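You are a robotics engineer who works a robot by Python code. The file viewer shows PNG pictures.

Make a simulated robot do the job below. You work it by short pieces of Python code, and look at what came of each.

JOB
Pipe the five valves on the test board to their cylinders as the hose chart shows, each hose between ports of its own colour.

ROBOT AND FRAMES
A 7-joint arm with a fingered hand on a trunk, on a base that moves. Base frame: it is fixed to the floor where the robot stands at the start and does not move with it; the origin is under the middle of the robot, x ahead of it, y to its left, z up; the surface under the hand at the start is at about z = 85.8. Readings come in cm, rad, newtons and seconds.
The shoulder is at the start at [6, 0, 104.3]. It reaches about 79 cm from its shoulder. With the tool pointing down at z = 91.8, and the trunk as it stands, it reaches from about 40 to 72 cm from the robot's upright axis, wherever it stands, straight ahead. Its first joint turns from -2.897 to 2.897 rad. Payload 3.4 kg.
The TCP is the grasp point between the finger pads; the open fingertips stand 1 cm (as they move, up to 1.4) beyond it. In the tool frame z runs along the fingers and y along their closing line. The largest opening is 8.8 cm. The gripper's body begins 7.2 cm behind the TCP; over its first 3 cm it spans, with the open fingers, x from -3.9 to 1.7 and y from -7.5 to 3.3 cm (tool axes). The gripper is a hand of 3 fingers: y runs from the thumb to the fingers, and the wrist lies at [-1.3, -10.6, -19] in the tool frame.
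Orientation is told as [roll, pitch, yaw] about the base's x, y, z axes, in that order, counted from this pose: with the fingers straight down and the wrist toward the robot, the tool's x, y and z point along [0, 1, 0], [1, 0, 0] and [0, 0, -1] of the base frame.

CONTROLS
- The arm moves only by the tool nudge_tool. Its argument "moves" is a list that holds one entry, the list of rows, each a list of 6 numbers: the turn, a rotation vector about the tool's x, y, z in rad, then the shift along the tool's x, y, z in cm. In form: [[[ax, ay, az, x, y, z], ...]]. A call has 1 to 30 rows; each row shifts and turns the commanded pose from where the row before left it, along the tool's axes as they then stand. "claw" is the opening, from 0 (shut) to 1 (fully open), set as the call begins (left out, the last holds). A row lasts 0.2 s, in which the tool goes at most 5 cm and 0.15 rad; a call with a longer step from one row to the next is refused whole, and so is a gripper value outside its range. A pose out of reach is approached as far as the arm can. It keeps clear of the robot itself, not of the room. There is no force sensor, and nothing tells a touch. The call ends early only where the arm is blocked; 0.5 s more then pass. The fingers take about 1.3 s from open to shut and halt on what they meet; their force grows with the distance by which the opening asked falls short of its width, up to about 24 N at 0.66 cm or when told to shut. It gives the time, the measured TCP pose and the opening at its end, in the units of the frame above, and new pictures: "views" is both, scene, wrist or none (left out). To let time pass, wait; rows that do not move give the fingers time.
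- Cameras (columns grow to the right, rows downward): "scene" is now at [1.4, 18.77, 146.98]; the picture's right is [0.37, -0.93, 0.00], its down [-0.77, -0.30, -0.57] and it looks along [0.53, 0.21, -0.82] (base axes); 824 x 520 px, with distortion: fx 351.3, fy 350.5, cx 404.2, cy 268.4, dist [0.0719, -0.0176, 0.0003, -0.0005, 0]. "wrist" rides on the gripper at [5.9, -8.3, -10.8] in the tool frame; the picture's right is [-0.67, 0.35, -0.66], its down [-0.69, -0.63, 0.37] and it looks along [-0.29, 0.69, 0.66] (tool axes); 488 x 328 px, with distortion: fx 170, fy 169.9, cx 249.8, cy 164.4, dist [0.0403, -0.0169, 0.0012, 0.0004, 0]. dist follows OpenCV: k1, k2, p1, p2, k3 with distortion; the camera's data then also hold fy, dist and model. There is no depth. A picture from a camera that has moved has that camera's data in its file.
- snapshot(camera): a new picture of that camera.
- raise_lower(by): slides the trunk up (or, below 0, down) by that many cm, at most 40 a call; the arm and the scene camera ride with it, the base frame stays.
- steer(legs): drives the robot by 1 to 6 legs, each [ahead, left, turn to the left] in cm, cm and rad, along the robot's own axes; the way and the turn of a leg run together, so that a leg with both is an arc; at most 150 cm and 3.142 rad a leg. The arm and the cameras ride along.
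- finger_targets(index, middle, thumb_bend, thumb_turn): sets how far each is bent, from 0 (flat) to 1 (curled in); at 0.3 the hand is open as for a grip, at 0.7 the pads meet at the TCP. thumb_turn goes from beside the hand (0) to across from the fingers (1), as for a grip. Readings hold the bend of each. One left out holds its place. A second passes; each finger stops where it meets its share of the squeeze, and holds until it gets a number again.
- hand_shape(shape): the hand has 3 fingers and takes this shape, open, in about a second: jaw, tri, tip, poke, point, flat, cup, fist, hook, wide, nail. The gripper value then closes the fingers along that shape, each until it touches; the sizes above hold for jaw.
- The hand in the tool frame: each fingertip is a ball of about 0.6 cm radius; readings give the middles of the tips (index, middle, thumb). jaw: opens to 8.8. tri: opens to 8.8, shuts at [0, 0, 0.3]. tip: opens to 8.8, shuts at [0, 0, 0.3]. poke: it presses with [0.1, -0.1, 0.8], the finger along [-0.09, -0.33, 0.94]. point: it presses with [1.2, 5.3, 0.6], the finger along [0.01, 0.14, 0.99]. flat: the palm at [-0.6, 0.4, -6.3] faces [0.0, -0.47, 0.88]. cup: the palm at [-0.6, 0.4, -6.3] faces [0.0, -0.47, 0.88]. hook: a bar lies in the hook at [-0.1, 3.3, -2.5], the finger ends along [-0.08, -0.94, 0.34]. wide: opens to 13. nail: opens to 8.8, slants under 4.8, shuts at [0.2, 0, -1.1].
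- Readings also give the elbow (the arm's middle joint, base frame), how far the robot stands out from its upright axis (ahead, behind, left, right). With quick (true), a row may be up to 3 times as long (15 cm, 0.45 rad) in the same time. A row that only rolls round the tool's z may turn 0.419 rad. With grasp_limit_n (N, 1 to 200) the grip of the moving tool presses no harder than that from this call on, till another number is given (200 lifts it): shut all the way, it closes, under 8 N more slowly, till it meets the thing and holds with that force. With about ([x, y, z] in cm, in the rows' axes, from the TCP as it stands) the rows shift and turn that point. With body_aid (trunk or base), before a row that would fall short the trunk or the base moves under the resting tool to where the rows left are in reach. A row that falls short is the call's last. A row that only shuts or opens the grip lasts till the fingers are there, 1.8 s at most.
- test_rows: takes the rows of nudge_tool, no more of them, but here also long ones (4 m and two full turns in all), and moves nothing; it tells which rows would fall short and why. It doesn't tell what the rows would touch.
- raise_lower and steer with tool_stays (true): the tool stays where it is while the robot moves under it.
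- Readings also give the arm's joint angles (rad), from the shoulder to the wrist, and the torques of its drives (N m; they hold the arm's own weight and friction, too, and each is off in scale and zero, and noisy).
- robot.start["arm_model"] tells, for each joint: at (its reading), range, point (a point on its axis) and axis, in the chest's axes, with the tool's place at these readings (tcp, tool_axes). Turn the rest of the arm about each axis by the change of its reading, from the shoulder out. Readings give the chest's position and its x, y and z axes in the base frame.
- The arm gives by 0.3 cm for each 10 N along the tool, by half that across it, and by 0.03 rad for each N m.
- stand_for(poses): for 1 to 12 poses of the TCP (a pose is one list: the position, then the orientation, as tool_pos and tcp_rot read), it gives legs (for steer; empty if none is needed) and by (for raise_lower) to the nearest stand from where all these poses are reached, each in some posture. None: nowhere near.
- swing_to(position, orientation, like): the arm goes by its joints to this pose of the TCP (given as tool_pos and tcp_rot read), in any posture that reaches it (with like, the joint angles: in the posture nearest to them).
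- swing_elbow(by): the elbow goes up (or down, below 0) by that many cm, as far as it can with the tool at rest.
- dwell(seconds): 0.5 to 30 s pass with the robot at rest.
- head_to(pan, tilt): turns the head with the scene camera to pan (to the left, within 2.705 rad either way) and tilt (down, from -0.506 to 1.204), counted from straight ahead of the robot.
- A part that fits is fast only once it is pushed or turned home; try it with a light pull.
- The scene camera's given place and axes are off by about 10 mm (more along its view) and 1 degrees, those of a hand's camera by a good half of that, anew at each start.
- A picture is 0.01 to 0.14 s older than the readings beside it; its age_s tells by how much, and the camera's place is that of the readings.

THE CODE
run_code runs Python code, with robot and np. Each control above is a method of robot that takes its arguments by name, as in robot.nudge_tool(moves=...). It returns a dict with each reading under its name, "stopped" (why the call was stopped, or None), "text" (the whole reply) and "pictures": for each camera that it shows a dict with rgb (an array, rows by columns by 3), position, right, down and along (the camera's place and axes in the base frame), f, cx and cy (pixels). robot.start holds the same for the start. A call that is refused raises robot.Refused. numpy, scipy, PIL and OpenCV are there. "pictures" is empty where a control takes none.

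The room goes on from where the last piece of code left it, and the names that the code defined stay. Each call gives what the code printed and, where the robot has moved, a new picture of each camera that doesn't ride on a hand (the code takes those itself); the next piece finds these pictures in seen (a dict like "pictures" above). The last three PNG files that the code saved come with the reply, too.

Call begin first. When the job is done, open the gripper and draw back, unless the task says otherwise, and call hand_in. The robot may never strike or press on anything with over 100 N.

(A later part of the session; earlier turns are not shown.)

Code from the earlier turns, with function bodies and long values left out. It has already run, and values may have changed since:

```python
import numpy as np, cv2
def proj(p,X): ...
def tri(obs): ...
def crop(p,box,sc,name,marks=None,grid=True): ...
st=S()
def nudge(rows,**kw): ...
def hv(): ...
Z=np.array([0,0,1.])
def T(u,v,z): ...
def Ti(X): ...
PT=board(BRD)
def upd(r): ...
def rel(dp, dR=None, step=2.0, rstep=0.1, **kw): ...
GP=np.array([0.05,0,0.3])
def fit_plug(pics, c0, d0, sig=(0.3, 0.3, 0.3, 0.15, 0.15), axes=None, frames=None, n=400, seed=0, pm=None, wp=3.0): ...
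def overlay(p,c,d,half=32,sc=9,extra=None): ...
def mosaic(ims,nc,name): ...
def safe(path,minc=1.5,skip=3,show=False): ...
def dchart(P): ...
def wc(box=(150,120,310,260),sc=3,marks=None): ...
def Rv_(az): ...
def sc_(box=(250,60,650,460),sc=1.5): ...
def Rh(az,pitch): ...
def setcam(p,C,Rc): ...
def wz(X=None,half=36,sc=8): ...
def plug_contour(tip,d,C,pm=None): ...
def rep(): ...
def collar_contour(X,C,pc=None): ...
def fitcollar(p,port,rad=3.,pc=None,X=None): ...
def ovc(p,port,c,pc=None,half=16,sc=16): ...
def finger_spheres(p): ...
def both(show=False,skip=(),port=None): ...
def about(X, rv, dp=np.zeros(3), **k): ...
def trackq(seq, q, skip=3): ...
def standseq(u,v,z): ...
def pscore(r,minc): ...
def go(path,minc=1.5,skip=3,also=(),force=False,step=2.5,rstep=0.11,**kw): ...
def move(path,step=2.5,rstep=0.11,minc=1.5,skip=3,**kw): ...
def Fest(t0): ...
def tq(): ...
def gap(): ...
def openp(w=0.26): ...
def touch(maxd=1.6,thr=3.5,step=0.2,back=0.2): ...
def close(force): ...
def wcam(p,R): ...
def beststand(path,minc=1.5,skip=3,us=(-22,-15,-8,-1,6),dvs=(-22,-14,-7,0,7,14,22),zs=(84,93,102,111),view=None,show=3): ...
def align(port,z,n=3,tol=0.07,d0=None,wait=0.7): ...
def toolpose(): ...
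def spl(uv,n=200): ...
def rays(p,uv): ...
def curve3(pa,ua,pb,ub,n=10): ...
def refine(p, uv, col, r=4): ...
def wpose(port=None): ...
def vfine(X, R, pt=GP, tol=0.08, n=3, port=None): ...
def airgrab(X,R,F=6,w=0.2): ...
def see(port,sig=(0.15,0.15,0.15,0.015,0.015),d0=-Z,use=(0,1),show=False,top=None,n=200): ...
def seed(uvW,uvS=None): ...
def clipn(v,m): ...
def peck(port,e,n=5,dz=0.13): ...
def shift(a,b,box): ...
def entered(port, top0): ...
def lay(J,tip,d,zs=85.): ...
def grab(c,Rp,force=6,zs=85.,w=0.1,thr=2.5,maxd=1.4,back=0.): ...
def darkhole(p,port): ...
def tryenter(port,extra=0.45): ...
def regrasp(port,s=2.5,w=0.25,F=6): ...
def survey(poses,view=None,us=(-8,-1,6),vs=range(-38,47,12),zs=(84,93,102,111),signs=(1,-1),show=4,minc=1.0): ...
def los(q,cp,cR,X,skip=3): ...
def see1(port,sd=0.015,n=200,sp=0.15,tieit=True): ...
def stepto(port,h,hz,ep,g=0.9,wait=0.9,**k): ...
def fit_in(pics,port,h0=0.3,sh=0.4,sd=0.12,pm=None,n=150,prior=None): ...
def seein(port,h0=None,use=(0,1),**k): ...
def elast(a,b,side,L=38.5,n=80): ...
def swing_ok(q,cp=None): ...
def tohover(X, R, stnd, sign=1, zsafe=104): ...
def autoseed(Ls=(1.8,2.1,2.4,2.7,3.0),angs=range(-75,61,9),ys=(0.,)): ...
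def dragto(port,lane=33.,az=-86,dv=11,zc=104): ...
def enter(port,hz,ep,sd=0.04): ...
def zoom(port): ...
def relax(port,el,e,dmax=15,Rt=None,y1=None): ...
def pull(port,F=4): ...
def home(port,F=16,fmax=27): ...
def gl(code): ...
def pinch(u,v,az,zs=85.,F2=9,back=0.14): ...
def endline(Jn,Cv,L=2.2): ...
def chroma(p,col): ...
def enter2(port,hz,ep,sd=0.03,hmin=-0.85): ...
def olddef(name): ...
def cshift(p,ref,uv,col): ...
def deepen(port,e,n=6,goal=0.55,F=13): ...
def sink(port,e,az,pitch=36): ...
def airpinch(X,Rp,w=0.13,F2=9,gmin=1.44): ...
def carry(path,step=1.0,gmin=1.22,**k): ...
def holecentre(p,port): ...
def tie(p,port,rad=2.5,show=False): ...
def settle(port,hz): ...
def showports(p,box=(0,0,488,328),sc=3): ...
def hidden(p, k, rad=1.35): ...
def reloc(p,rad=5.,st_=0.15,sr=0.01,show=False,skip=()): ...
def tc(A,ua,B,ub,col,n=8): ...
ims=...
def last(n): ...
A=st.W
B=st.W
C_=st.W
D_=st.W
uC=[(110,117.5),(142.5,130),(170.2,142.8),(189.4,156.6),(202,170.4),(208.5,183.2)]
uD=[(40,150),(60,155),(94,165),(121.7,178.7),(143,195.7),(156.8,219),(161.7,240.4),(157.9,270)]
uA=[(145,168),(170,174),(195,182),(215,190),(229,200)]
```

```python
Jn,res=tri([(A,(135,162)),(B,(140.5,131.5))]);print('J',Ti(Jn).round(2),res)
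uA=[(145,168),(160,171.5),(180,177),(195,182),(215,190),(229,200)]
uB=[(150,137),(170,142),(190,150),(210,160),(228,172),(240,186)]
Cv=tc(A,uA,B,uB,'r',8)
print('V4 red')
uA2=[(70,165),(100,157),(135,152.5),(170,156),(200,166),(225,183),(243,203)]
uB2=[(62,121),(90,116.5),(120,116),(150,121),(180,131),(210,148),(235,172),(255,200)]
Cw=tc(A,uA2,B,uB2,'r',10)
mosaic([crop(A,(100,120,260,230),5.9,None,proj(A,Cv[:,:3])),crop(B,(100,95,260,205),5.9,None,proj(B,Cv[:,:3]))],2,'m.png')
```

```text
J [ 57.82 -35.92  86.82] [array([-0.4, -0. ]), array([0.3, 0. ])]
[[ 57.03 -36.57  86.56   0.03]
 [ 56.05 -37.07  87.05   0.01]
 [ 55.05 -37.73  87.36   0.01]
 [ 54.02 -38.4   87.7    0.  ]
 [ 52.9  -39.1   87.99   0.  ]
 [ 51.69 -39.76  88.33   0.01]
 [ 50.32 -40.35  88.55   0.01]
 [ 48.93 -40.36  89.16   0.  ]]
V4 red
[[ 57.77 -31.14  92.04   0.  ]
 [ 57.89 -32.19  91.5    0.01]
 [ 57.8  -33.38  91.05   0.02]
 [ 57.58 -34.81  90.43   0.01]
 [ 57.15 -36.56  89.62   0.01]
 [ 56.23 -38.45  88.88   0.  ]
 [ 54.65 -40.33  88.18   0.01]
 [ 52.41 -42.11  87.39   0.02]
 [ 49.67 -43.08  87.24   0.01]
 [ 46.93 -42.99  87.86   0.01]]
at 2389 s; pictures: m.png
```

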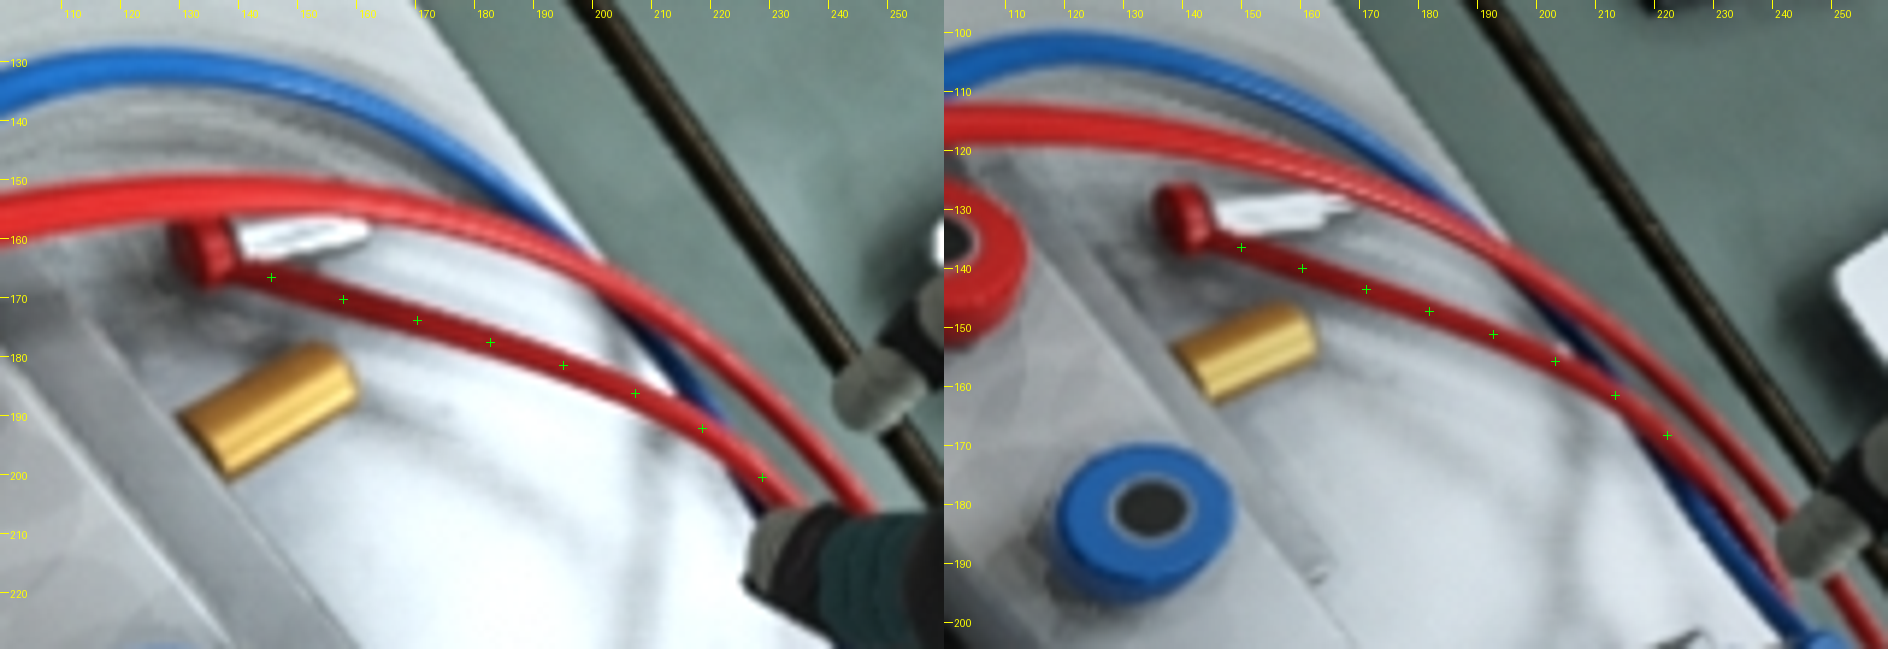

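```python
print(Ti(tri([(A,(157,184)),(B,(160,150))])[0]).round(2))
X=T(54.8,-37.9,87.3);Rp=Rh(33,15);y=Rp[:,1];up=-Rp[:,2]
path=[(T(50,-38,96),Rh(25,8)),(X-y*0.9+up*4-Rp@GP,Rp)]
print(safe(path,-3,3))
openp(0.11);move(path,minc=-3,step=1.2);print(vfine(X-y*0.9+up*4,Rp,n=2,tol=0.15),list(st.W.get('m',[])),st.q.round(2));ims[:]=[wc((170,140,310,260),4.5,proj(st.W,np.r_[Cv[:,:3],Cw[:,:3]]))]
e=vfine(X-y*0.9+up*1.5,Rp,n=2,tol=0.15);print(e,list(st.W.get('m',[])));ims.append(wc((170,140,310,260),4.5,proj(st.W,np.r_[Cv[:,:3],Cw[:,:3]])))
e=vfine(X+up*1.4,Rp,n=2,tol=0.15);print(e,list(st.W.get('m',[])));ims.append(wc((170,140,310,260),4.5,proj(st.W,np.r_[Cv[:,:3],Cw[:,:3]])))
mosaic(ims,3,'m.png')
```

```text
[ 54.83 -35.98  87.52]
True
[-0.042 -0.012 -0.066] ['v5b', 'v5r'] [-0.16  0.5  -0.02  1.54 -0.75  1.15  1.39]
[-0.023  0.052  0.007] ['v5b', 'v5r']
[ 0.038 -0.101 -0.045] ['v5b', 'v5r']
at 2398 s; pictures: scene, m.png
```

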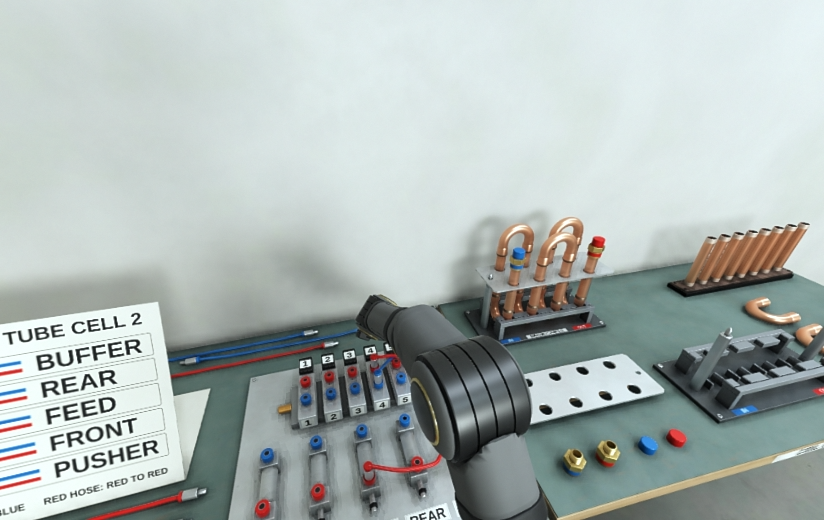

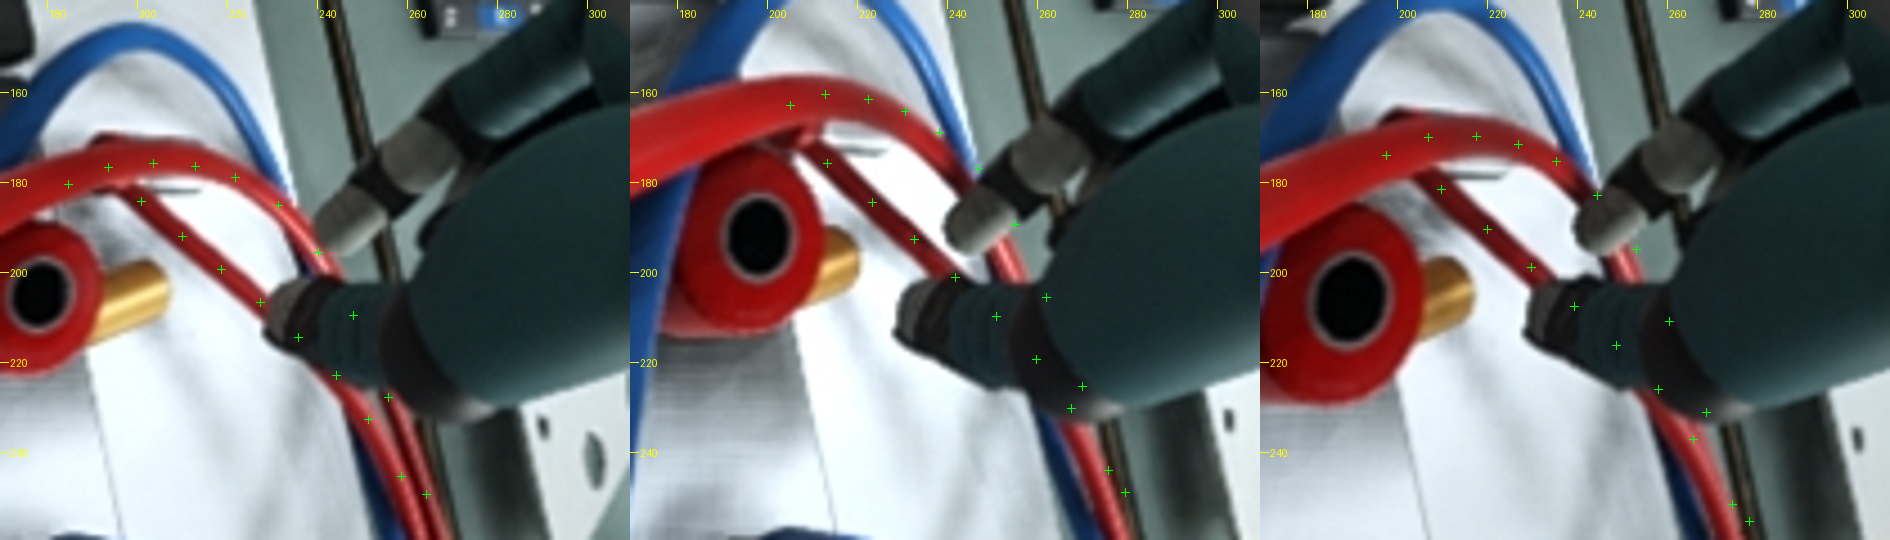

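```python
e=vfine(X,Rp);print(Ti(e).round(2),list(st.W.get('m',[])));ims[:]=[wc((190,160,290,240),6,proj(st.W,np.r_[Cv[:,:3],Cw[:,:3]]))]
g=close(6);print('gap %.2f'%g,st.r['fingertips']);ims.append(wc((190,160,290,240),6));mosaic(ims,3,'m.png')
```

```text
[-0.02 -0.01 -0.02] ['v5r']
gap 1.41 [[0.08, 0.58, 0.41], [-0.68, -0.33, -4.74], [0.03, -0.83, 0.27]]
at 2402 s; pictures: scene, m.png
```

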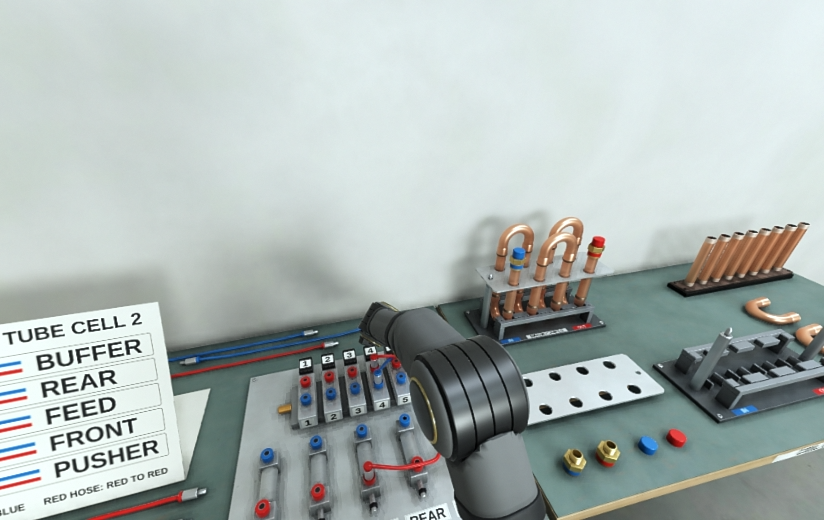

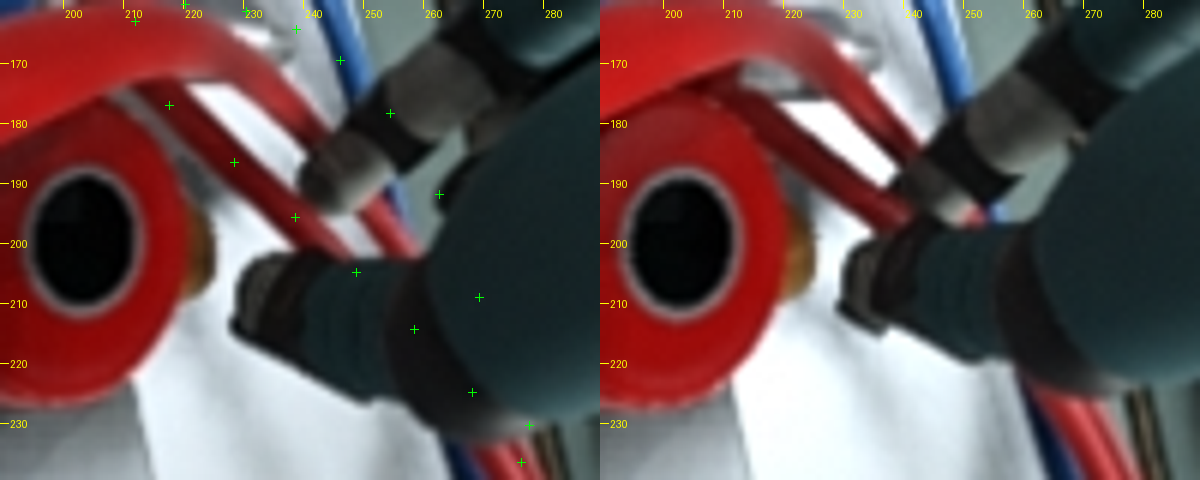

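```python
openp(0.11);rel(-up*0.22,step=0.2);ims[:]=[wc((190,160,290,240),6)]
g=close(6);print('gap %.2f'%g,st.r['fingertips']);ims.append(wc((190,160,290,240),6));mosaic(ims,3,'m.png')
```

```text
gap 1.43 [[0.1, 0.36, 0.44], [-0.74, -0.35, -4.6], [-0.05, -1.07, 0.42]]
at 2406 s; pictures: scene, m.png
```

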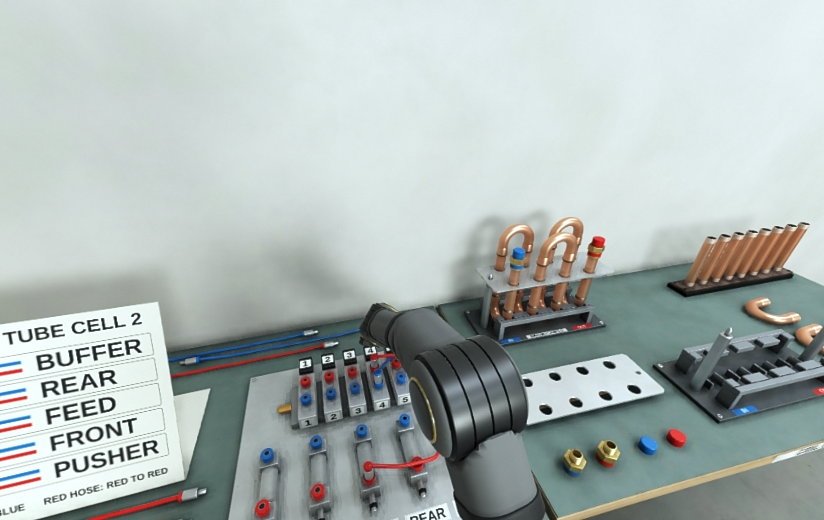

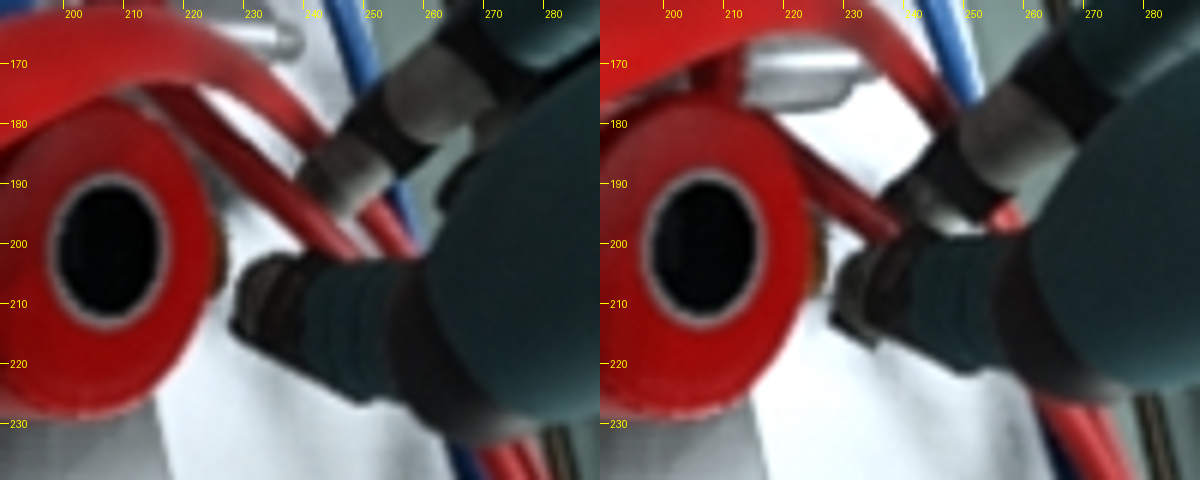

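```python
nudge([[0]*6]*2,claw=0.,grasp_limit_n=8);print(gap())
P0=Ti(st.p);print(P0)
ims[:]=[]
for d in ([-1.3,-0.5,0.5],[-2.8,-0.8,1.3],[-4,-0.8,2.6]):
    ok=carry([(T(*(P0+d)),Rh(33,15))],step=0.6,minc=-3);ims.append(wc((150,130,300,250),4.2))
    if not ok: break
mosaic(ims,3,'m.png')
```

```text
1.3
[ 54.799 -37.928  87.45 ]
1.32 
1.28 
1.28
at 2411 s; pictures: scene, m.png
```

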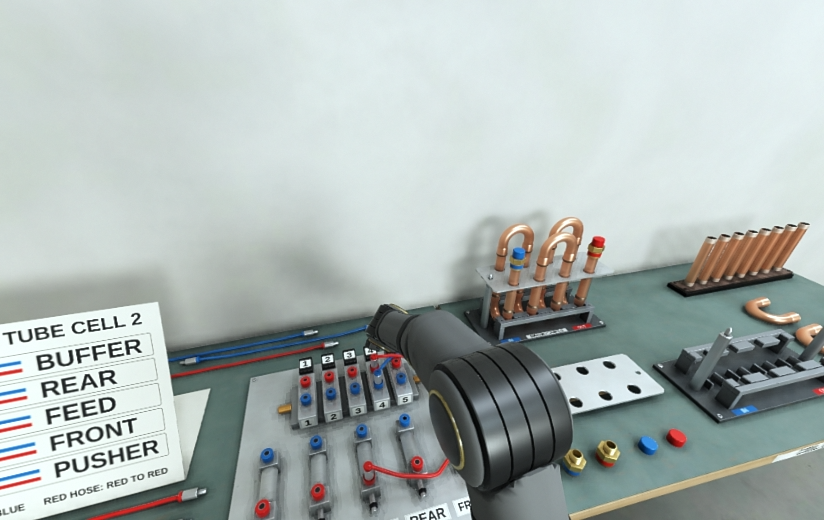

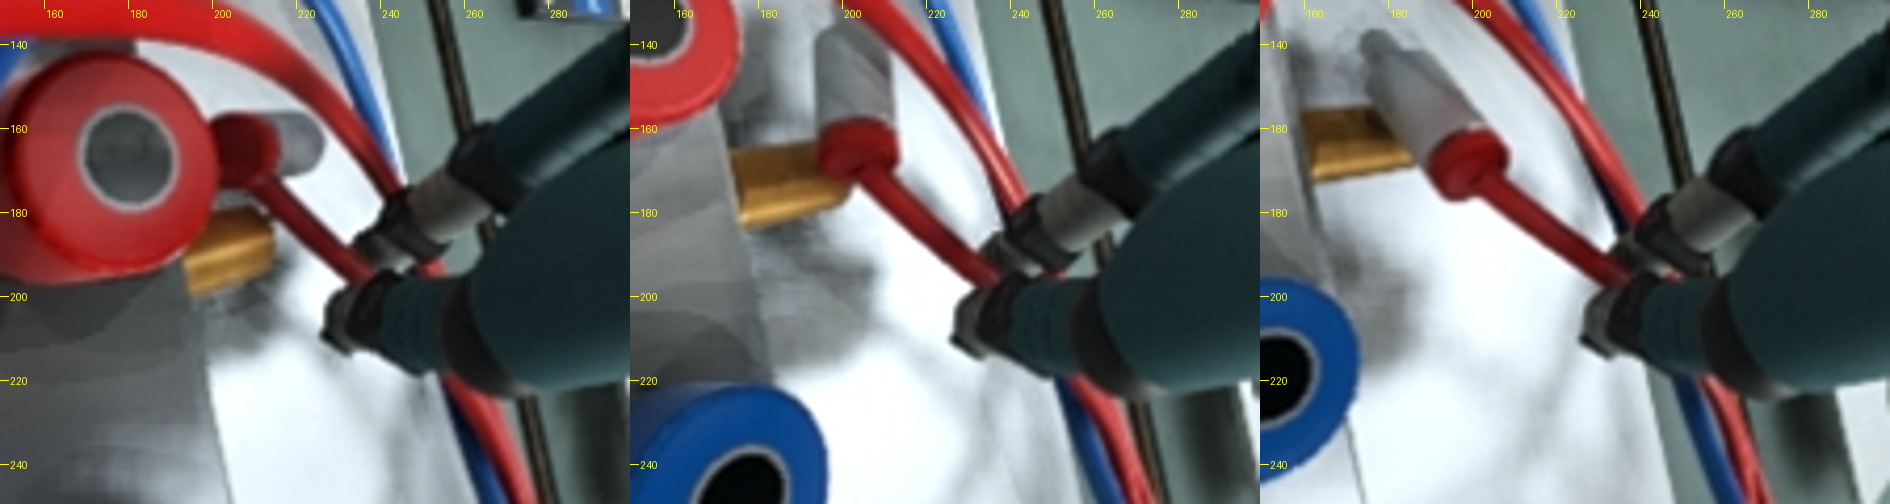

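```python
print(st.r['fingertips']);port='v5r';st.mono=True;st.held=True;st.notie=False;print(st.tb)
ok=carry([(T(51,-38.7,92.5),Rh(35,15)),(T(51.5,-38.3,95.5),Rh(40,15)),(T(52.5,-37,98.5),Rh(47,15)),(T(54.6,-33.8,99),Rh(58,15))],step=0.8,minc=-3)
upd(robot.dwell(seconds=0.8));wpose();ims[:]=[wc((100,90,320,290),4),sc_((300,300,560,520),3.6)];mosaic(ims,2,'m.png');print(st.r['fingertips'],st.q.round(2))
```

```text
[[0.53, 0.38, 0.37], [-0.67, -0.28, -4.92], [0.25, -0.9, 0.41]]
{'v5r': array([-0.8 , -0.55])}
1.28 1.28 1.28 1.28 
[[0.53, 0.38, 0.37], [-0.67, -0.28, -4.92], [0.25, -0.9, 0.41]] [-0.15  0.25  0.02  1.65 -0.72  1.    0.98]
at 2419 s; pictures: scene, m.png
```

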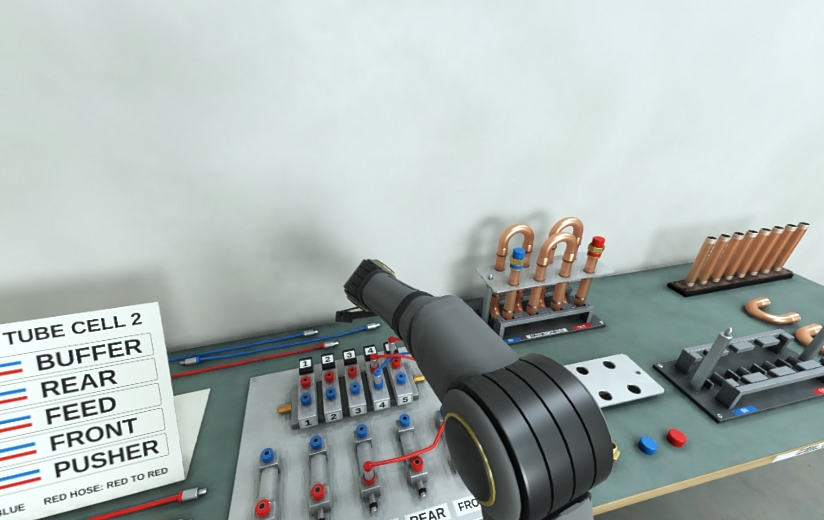

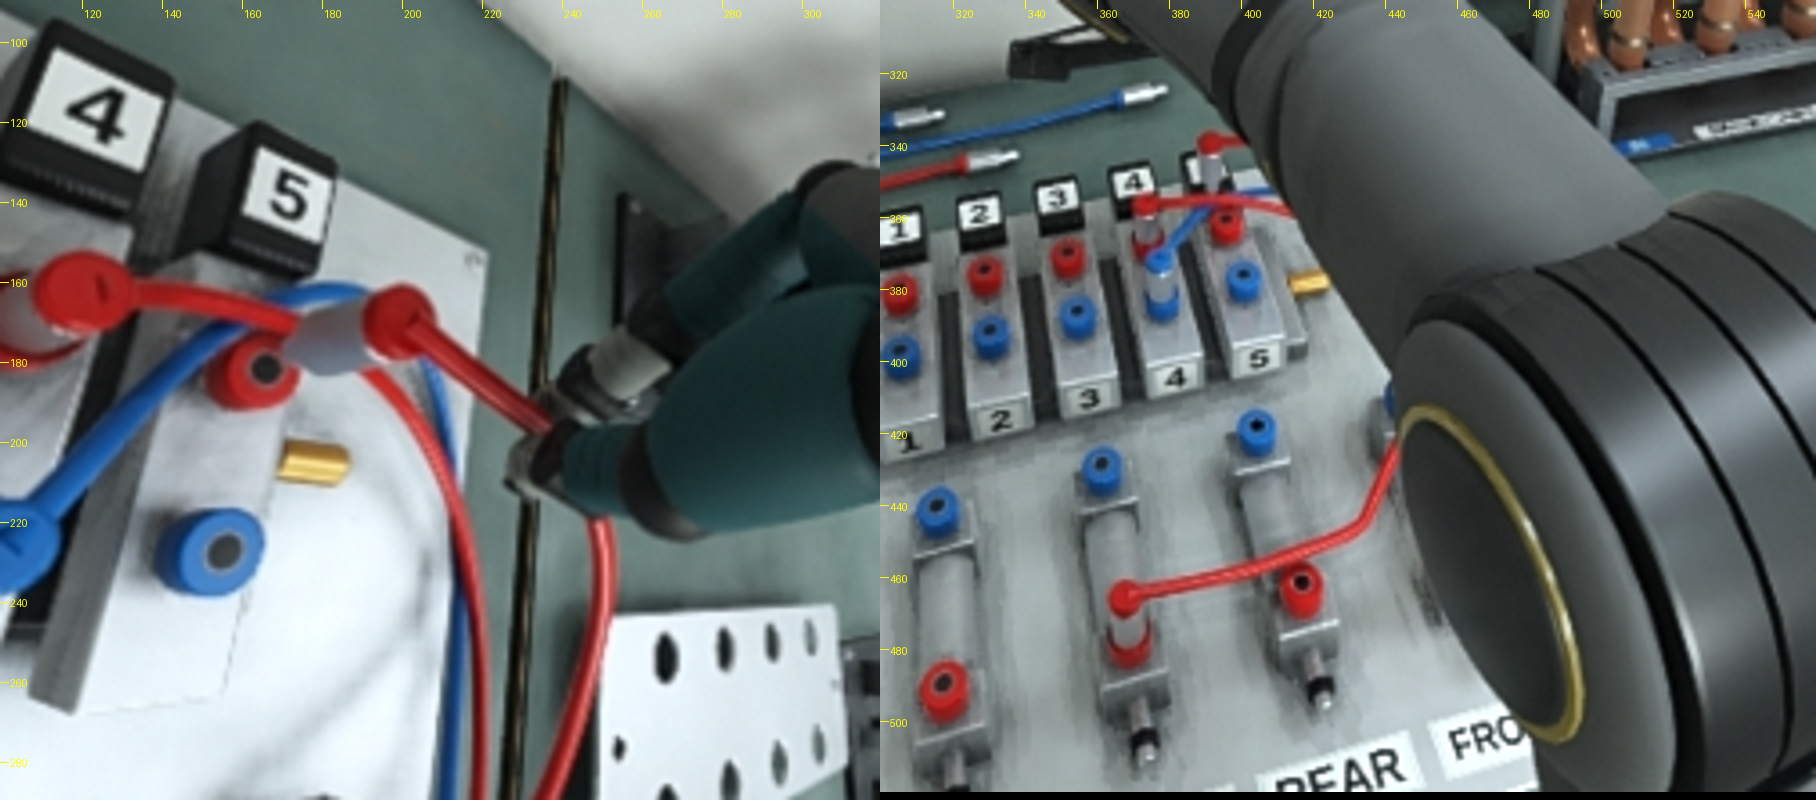

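```python
wpose(port);autoseed(Ls=(3.0,3.3,3.6,3.9,4.2),ys=(-0.4,0,0.4));st.y0=float(st.top[1]);hz,ep=see1(port,sd=0.03);ims[:]=st.ims
W,S=both(port=port);toolpose();top=st.tp+st.tR@st.top
c,d,sc=fit_plug([W,S],top-Z*1.57,-Z,(0.5,0.5,0.5,0.03,0.03),n=400,wp=1.);print(Ti(c+2.3*d-PT[port]).round(2),Ti(d).round(3),sc,st.tR.T@(c-1.57*d-st.tp))
ims+= [overlay(W,c,d,32,7,[PT[port]]),overlay(S,c,d,14,16,[PT[port]])];mosaic(ims,3,'m.png')
last('overlay');last('fit_plug')
```

```text
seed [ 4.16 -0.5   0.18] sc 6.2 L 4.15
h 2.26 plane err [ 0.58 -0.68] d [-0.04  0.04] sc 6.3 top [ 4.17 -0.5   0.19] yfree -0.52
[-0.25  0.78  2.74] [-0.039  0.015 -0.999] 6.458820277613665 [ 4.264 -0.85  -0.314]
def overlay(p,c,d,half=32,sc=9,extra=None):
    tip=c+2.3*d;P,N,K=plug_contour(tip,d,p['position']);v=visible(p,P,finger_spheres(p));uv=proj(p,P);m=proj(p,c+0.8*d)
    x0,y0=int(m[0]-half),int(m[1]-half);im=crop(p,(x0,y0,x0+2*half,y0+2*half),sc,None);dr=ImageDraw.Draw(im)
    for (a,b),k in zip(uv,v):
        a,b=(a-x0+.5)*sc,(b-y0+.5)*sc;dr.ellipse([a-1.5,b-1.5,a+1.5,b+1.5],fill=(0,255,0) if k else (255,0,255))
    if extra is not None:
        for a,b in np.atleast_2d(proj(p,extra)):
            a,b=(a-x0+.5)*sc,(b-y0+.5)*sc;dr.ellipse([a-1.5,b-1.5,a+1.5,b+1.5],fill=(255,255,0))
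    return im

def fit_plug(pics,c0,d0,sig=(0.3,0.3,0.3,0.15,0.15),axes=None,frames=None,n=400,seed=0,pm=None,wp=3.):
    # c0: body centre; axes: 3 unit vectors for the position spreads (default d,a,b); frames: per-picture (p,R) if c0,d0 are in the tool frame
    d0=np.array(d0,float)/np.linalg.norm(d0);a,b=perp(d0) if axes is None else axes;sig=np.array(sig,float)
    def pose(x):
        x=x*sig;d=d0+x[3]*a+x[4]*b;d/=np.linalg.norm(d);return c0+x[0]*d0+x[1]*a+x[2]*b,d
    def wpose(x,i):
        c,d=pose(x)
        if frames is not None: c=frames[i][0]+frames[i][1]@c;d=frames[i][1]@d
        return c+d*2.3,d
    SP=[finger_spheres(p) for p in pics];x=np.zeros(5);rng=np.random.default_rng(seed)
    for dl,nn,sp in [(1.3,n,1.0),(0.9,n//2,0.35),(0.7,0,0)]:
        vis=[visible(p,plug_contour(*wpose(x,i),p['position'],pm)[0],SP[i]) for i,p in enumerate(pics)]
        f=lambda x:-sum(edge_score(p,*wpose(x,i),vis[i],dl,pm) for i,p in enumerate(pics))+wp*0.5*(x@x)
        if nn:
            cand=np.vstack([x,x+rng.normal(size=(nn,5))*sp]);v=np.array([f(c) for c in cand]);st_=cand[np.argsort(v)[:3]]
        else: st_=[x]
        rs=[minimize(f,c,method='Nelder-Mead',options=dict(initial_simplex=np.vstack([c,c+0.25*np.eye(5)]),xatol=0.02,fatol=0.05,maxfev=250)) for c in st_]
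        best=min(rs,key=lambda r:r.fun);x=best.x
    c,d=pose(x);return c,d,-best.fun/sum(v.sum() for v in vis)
at 2419 s; pictures: m.png
```

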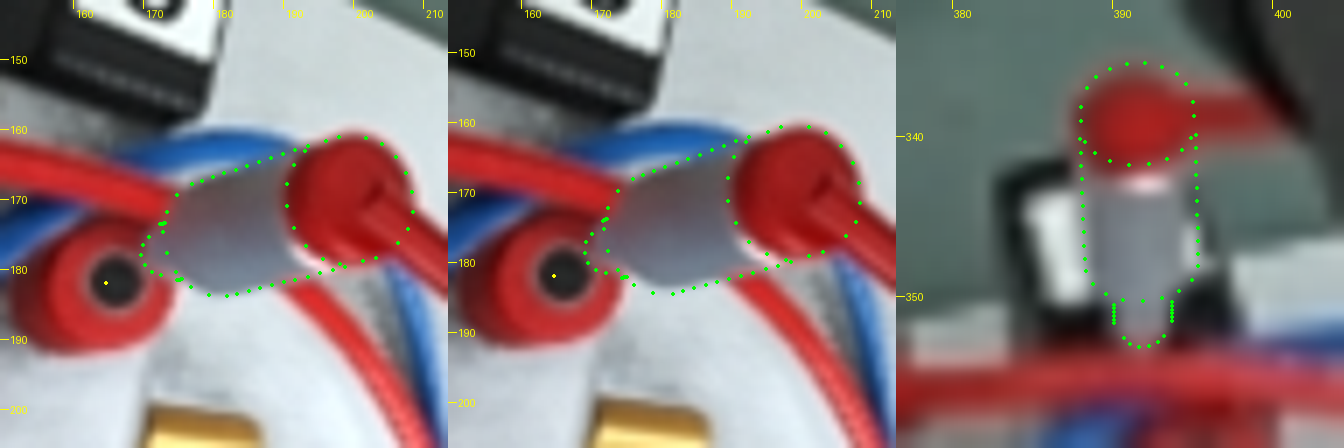

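```python
last('tie');last('toolpose');last('cshift');last('darkhole')
st.tb[port]=np.zeros(2);wpose(port);print(holecentre(st.W,port))
st.top=np.array([4.26,-0.85,-0.31]);st.y0=-0.85
```

```text
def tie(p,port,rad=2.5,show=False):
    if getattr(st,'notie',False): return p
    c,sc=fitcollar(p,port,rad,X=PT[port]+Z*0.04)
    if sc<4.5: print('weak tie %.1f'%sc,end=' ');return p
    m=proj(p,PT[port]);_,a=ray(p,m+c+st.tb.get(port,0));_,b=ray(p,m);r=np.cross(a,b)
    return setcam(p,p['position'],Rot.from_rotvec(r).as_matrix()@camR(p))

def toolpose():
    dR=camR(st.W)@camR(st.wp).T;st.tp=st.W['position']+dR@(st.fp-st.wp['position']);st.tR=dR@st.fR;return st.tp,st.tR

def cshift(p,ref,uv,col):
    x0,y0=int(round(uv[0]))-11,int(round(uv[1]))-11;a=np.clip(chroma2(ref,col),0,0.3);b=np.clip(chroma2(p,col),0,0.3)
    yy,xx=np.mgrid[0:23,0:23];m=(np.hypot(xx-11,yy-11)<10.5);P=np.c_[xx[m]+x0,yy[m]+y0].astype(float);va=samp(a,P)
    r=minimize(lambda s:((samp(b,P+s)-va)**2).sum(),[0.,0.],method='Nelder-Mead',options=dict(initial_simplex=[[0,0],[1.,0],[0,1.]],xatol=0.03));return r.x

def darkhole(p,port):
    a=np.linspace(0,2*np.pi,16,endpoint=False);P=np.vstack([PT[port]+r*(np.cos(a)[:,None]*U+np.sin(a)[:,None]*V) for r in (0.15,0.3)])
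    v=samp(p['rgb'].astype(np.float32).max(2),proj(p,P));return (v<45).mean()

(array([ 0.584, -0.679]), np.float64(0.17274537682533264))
at 2419 s; pictures: none, as the robot has not moved
```

```python
st.tb[port]=np.array([0.6,-0.7])
def see2(port,sp=0.2,sd=0.03):
    W,S=both(port=port);toolpose();top=st.tp+st.tR@st.top
    c,d,sc=fit_plug([W,S],top-Z*1.57,-Z,(sp,sp,sp,sd,sd),n=300,wp=1.);st.top=st.tR.T@(c-1.57*d-st.tp);st.y0=float(st.top[1]);st.c=c;st.d=d
    print('stereo tip',Ti(c+2.3*d-PT[port]).round(2),'d',Ti(d)[:2].round(2),'sc %.1f'%sc,'top',st.top.round(2))
    st.ims=[overlay(W,c,d,32,7,[PT[port]]),overlay(S,c,d,14,16,[PT[port]])];return c+2.3*d-PT[port]
ims[:]=[];hz,ep=see1(port,sd=0.03);hz,ep=stepto(port,1.4,hz,ep,g=1.0,wait=1.3,sd=0.03)
e=see2(port);ims.extend(st.ims);print(holecentre(st.W,port));mosaic(ims,3,'m.png')
```

```text
h 2.82 plane err [ 0.52 -0.58] d [-0.04  0.03] sc 6.2 top [ 4.22 -0.85 -0.46] yfree -0.69
h 1.19 plane err [-0.27  0.15] d [-0.05  0.04] sc 6.2 top [ 4.21 -0.85 -0.26] yfree -0.83
stereo tip [-0.58  0.73  1.18] d [-0.04  0.03] sc 6.5 top [ 4.22 -0.86 -0.27]
(array([0.727, 0.506]), np.float64(0.1598464399576187))
at 2423 s; pictures: scene, m.png
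```

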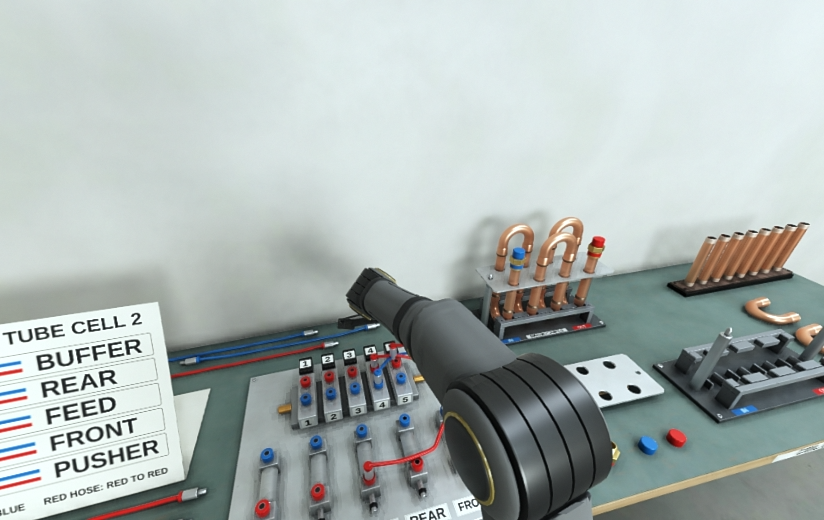

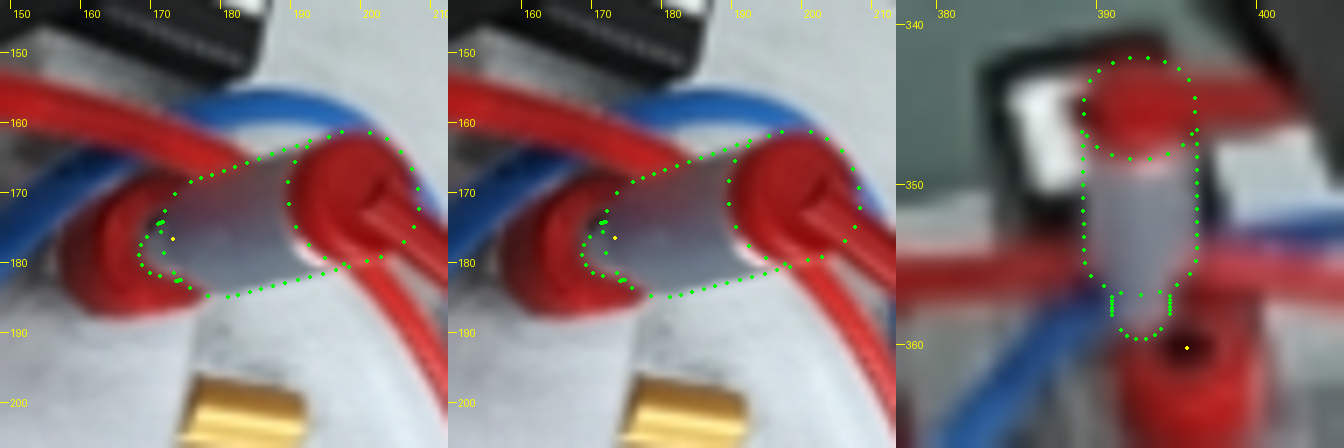

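```python
ims[:]=[];hz,ep=see1(port,sd=0.03)
hz,ep=stepto(port,0.6,hz,ep,g=1.0,wait=1.3,sd=0.03);e=see2(port);ims.extend(st.ims)
rel(-e*[1,1,0]*0.9+Z*(0.35-e[2]),step=0.1);upd(robot.dwell(seconds=1.2));e=see2(port);ims.extend(st.ims)
mosaic(ims[1:],4,'m.png')
```

```text
h 1.19 plane err [-0.27  0.16] d [-0.04  0.04] sc 6.2 top [ 4.21 -0.86 -0.28] yfree -0.82
h 0.57 plane err [0.06 0.05] d [-0.03  0.04] sc 6.4 top [ 4.19 -0.86 -0.33] yfree -0.73
stereo tip [-0.08  0.3   0.52] d [-0.03  0.04] sc 6.6 top [ 4.2  -0.82 -0.25]
stereo tip [-0.02 -0.04  0.4 ] d [-0.03  0.03] sc 6.6 top [ 4.22 -0.8  -0.19]
at 2429 s; pictures: scene, m.png
```

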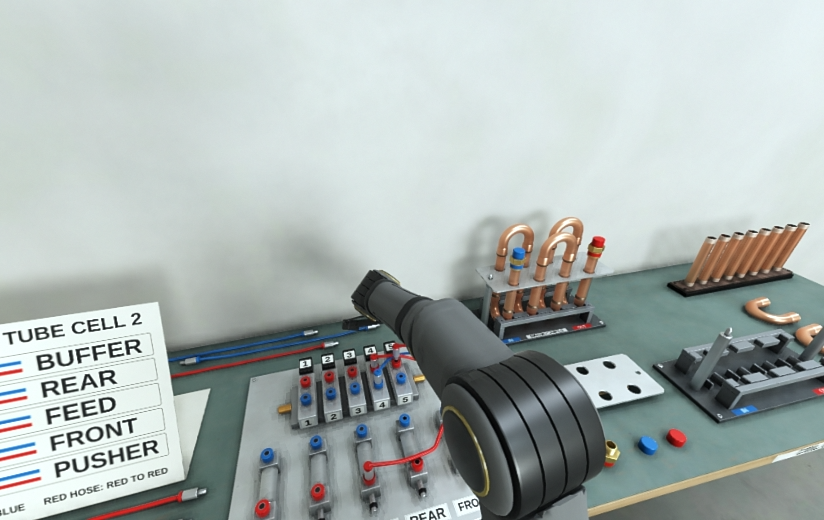

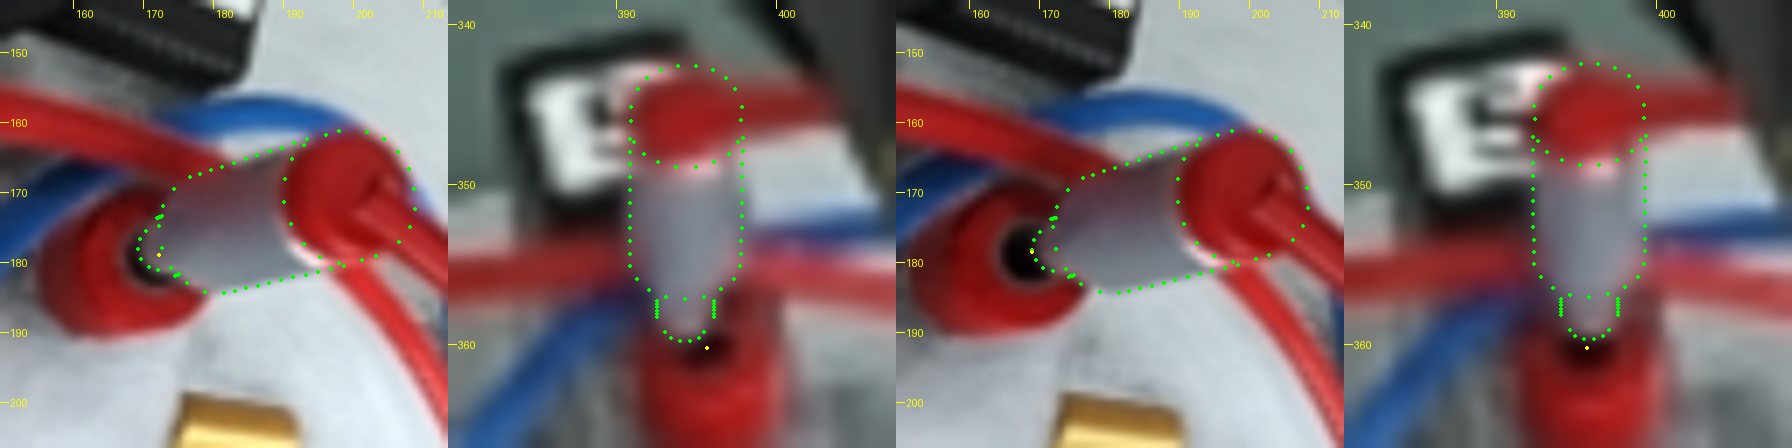

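```python
ims[:]=[]
for k in range(3):
    rel(-e*[1,1,0]*0.6*(e[2]>0.1)-Z*0.3,step=0.1);upd(robot.dwell(seconds=0.7));e=see2(port,sp=0.15,sd=0.04);ims.extend(st.ims)
mosaic(ims,4,'m.png')
```

```text
stereo tip [ 0.08 -0.03  0.06] d [-0.03  0.03] sc 6.7 top [ 4.21 -0.82 -0.23]
stereo tip [-0.29  0.08 -0.02] d [-0.1   0.03] sc 6.8 top [ 4.21 -0.84 -0.3 ]
stereo tip [-0.26  0.01 -0.05] d [-0.11  0.03] sc 6.6 top [ 4.16 -0.87 -0.73]
at 2434 s; pictures: scene, m.png
```

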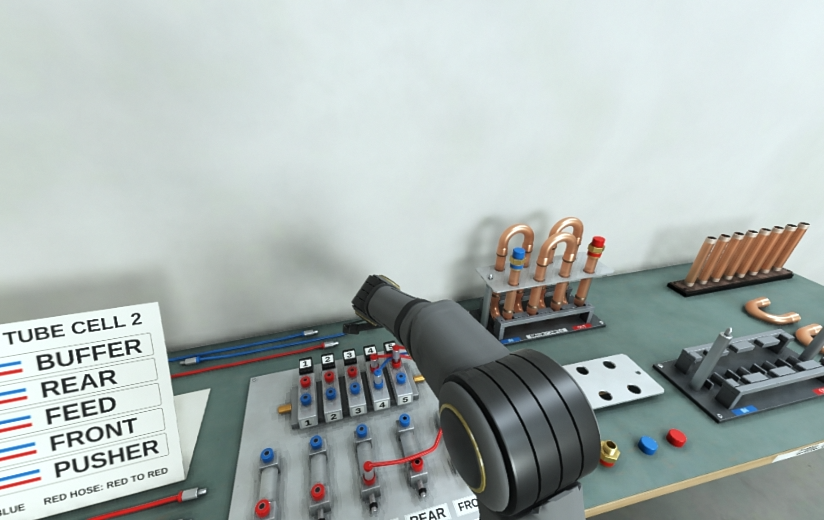

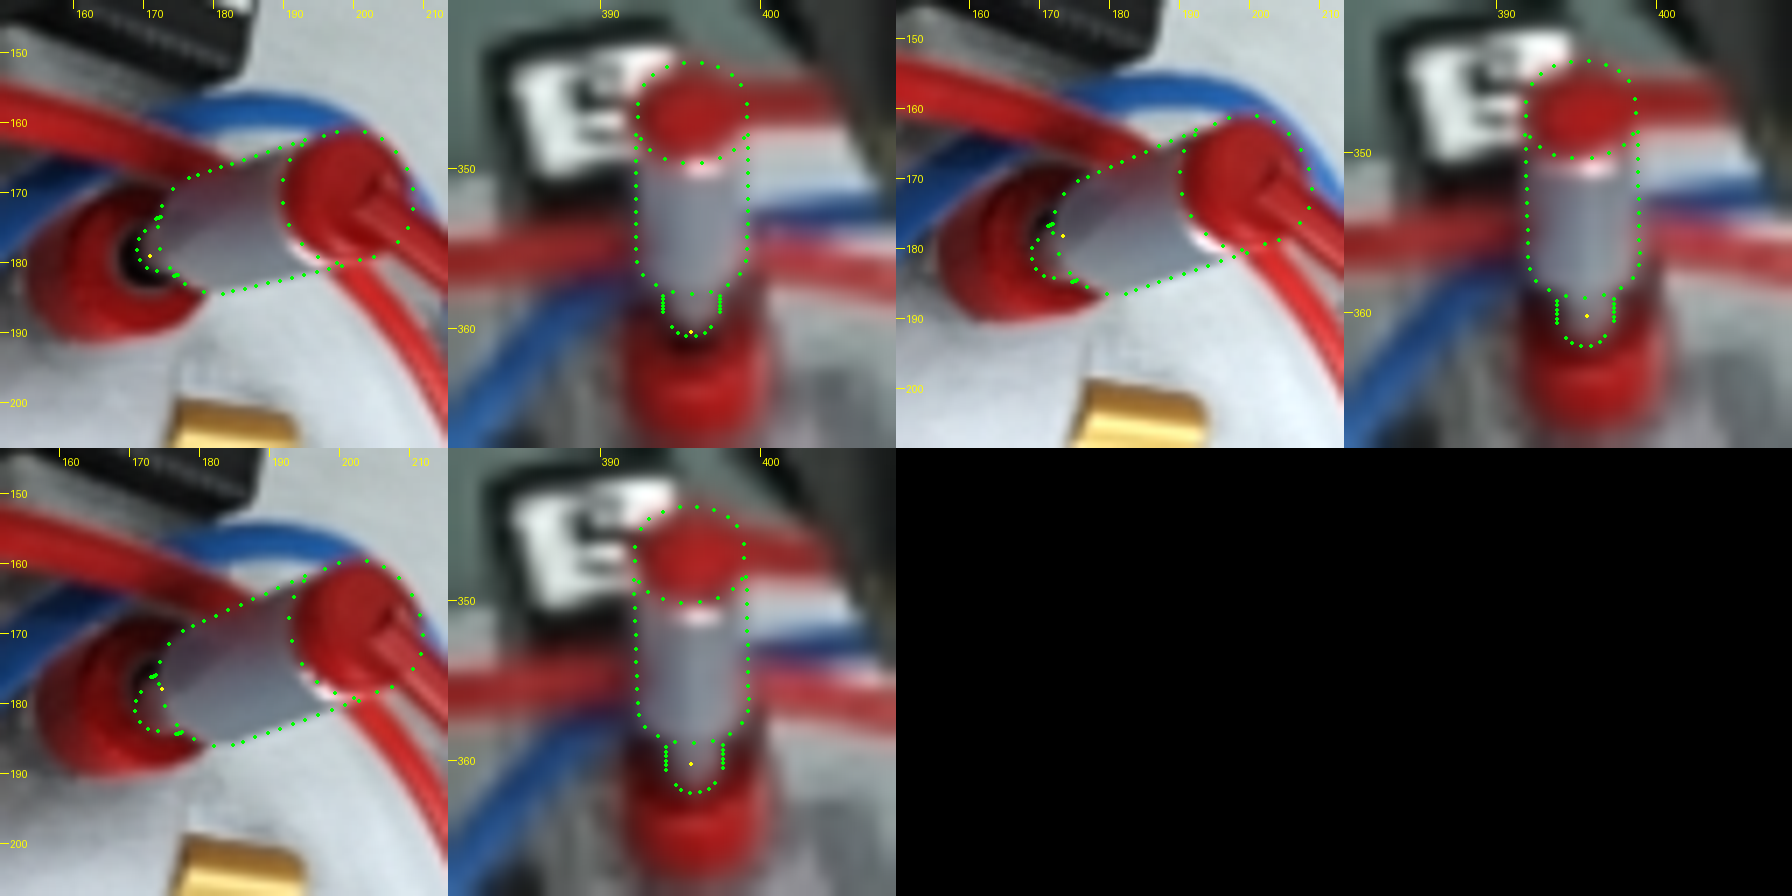

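```python
ims[:]=[crop(st.W,(150,155,200,200),12,None)]
rel(Z*0.5,step=0.15);upd(robot.dwell(seconds=0.7));e=see2(port,sp=0.2,sd=0.05);ims.append(crop(st.W,(150,155,200,200),12,None))
rel(Z*0.4,step=0.15);upd(robot.dwell(seconds=1.0));e=see2(port,sp=0.2,sd=0.05);ims.append(crop(st.W,(150,155,200,200),12,None));ims.extend(st.ims)
mosaic(ims,3,'m.png')
```

```text
stereo tip [0.07 0.09 0.02] d [-0.02  0.03] sc 6.6 top [ 4.21 -0.9  -0.36]
stereo tip [0.08 0.09 0.4 ] d [-0.04  0.03] sc 6.6 top [ 4.2  -0.78 -0.22]
at 2440 s; pictures: scene, m.png
```

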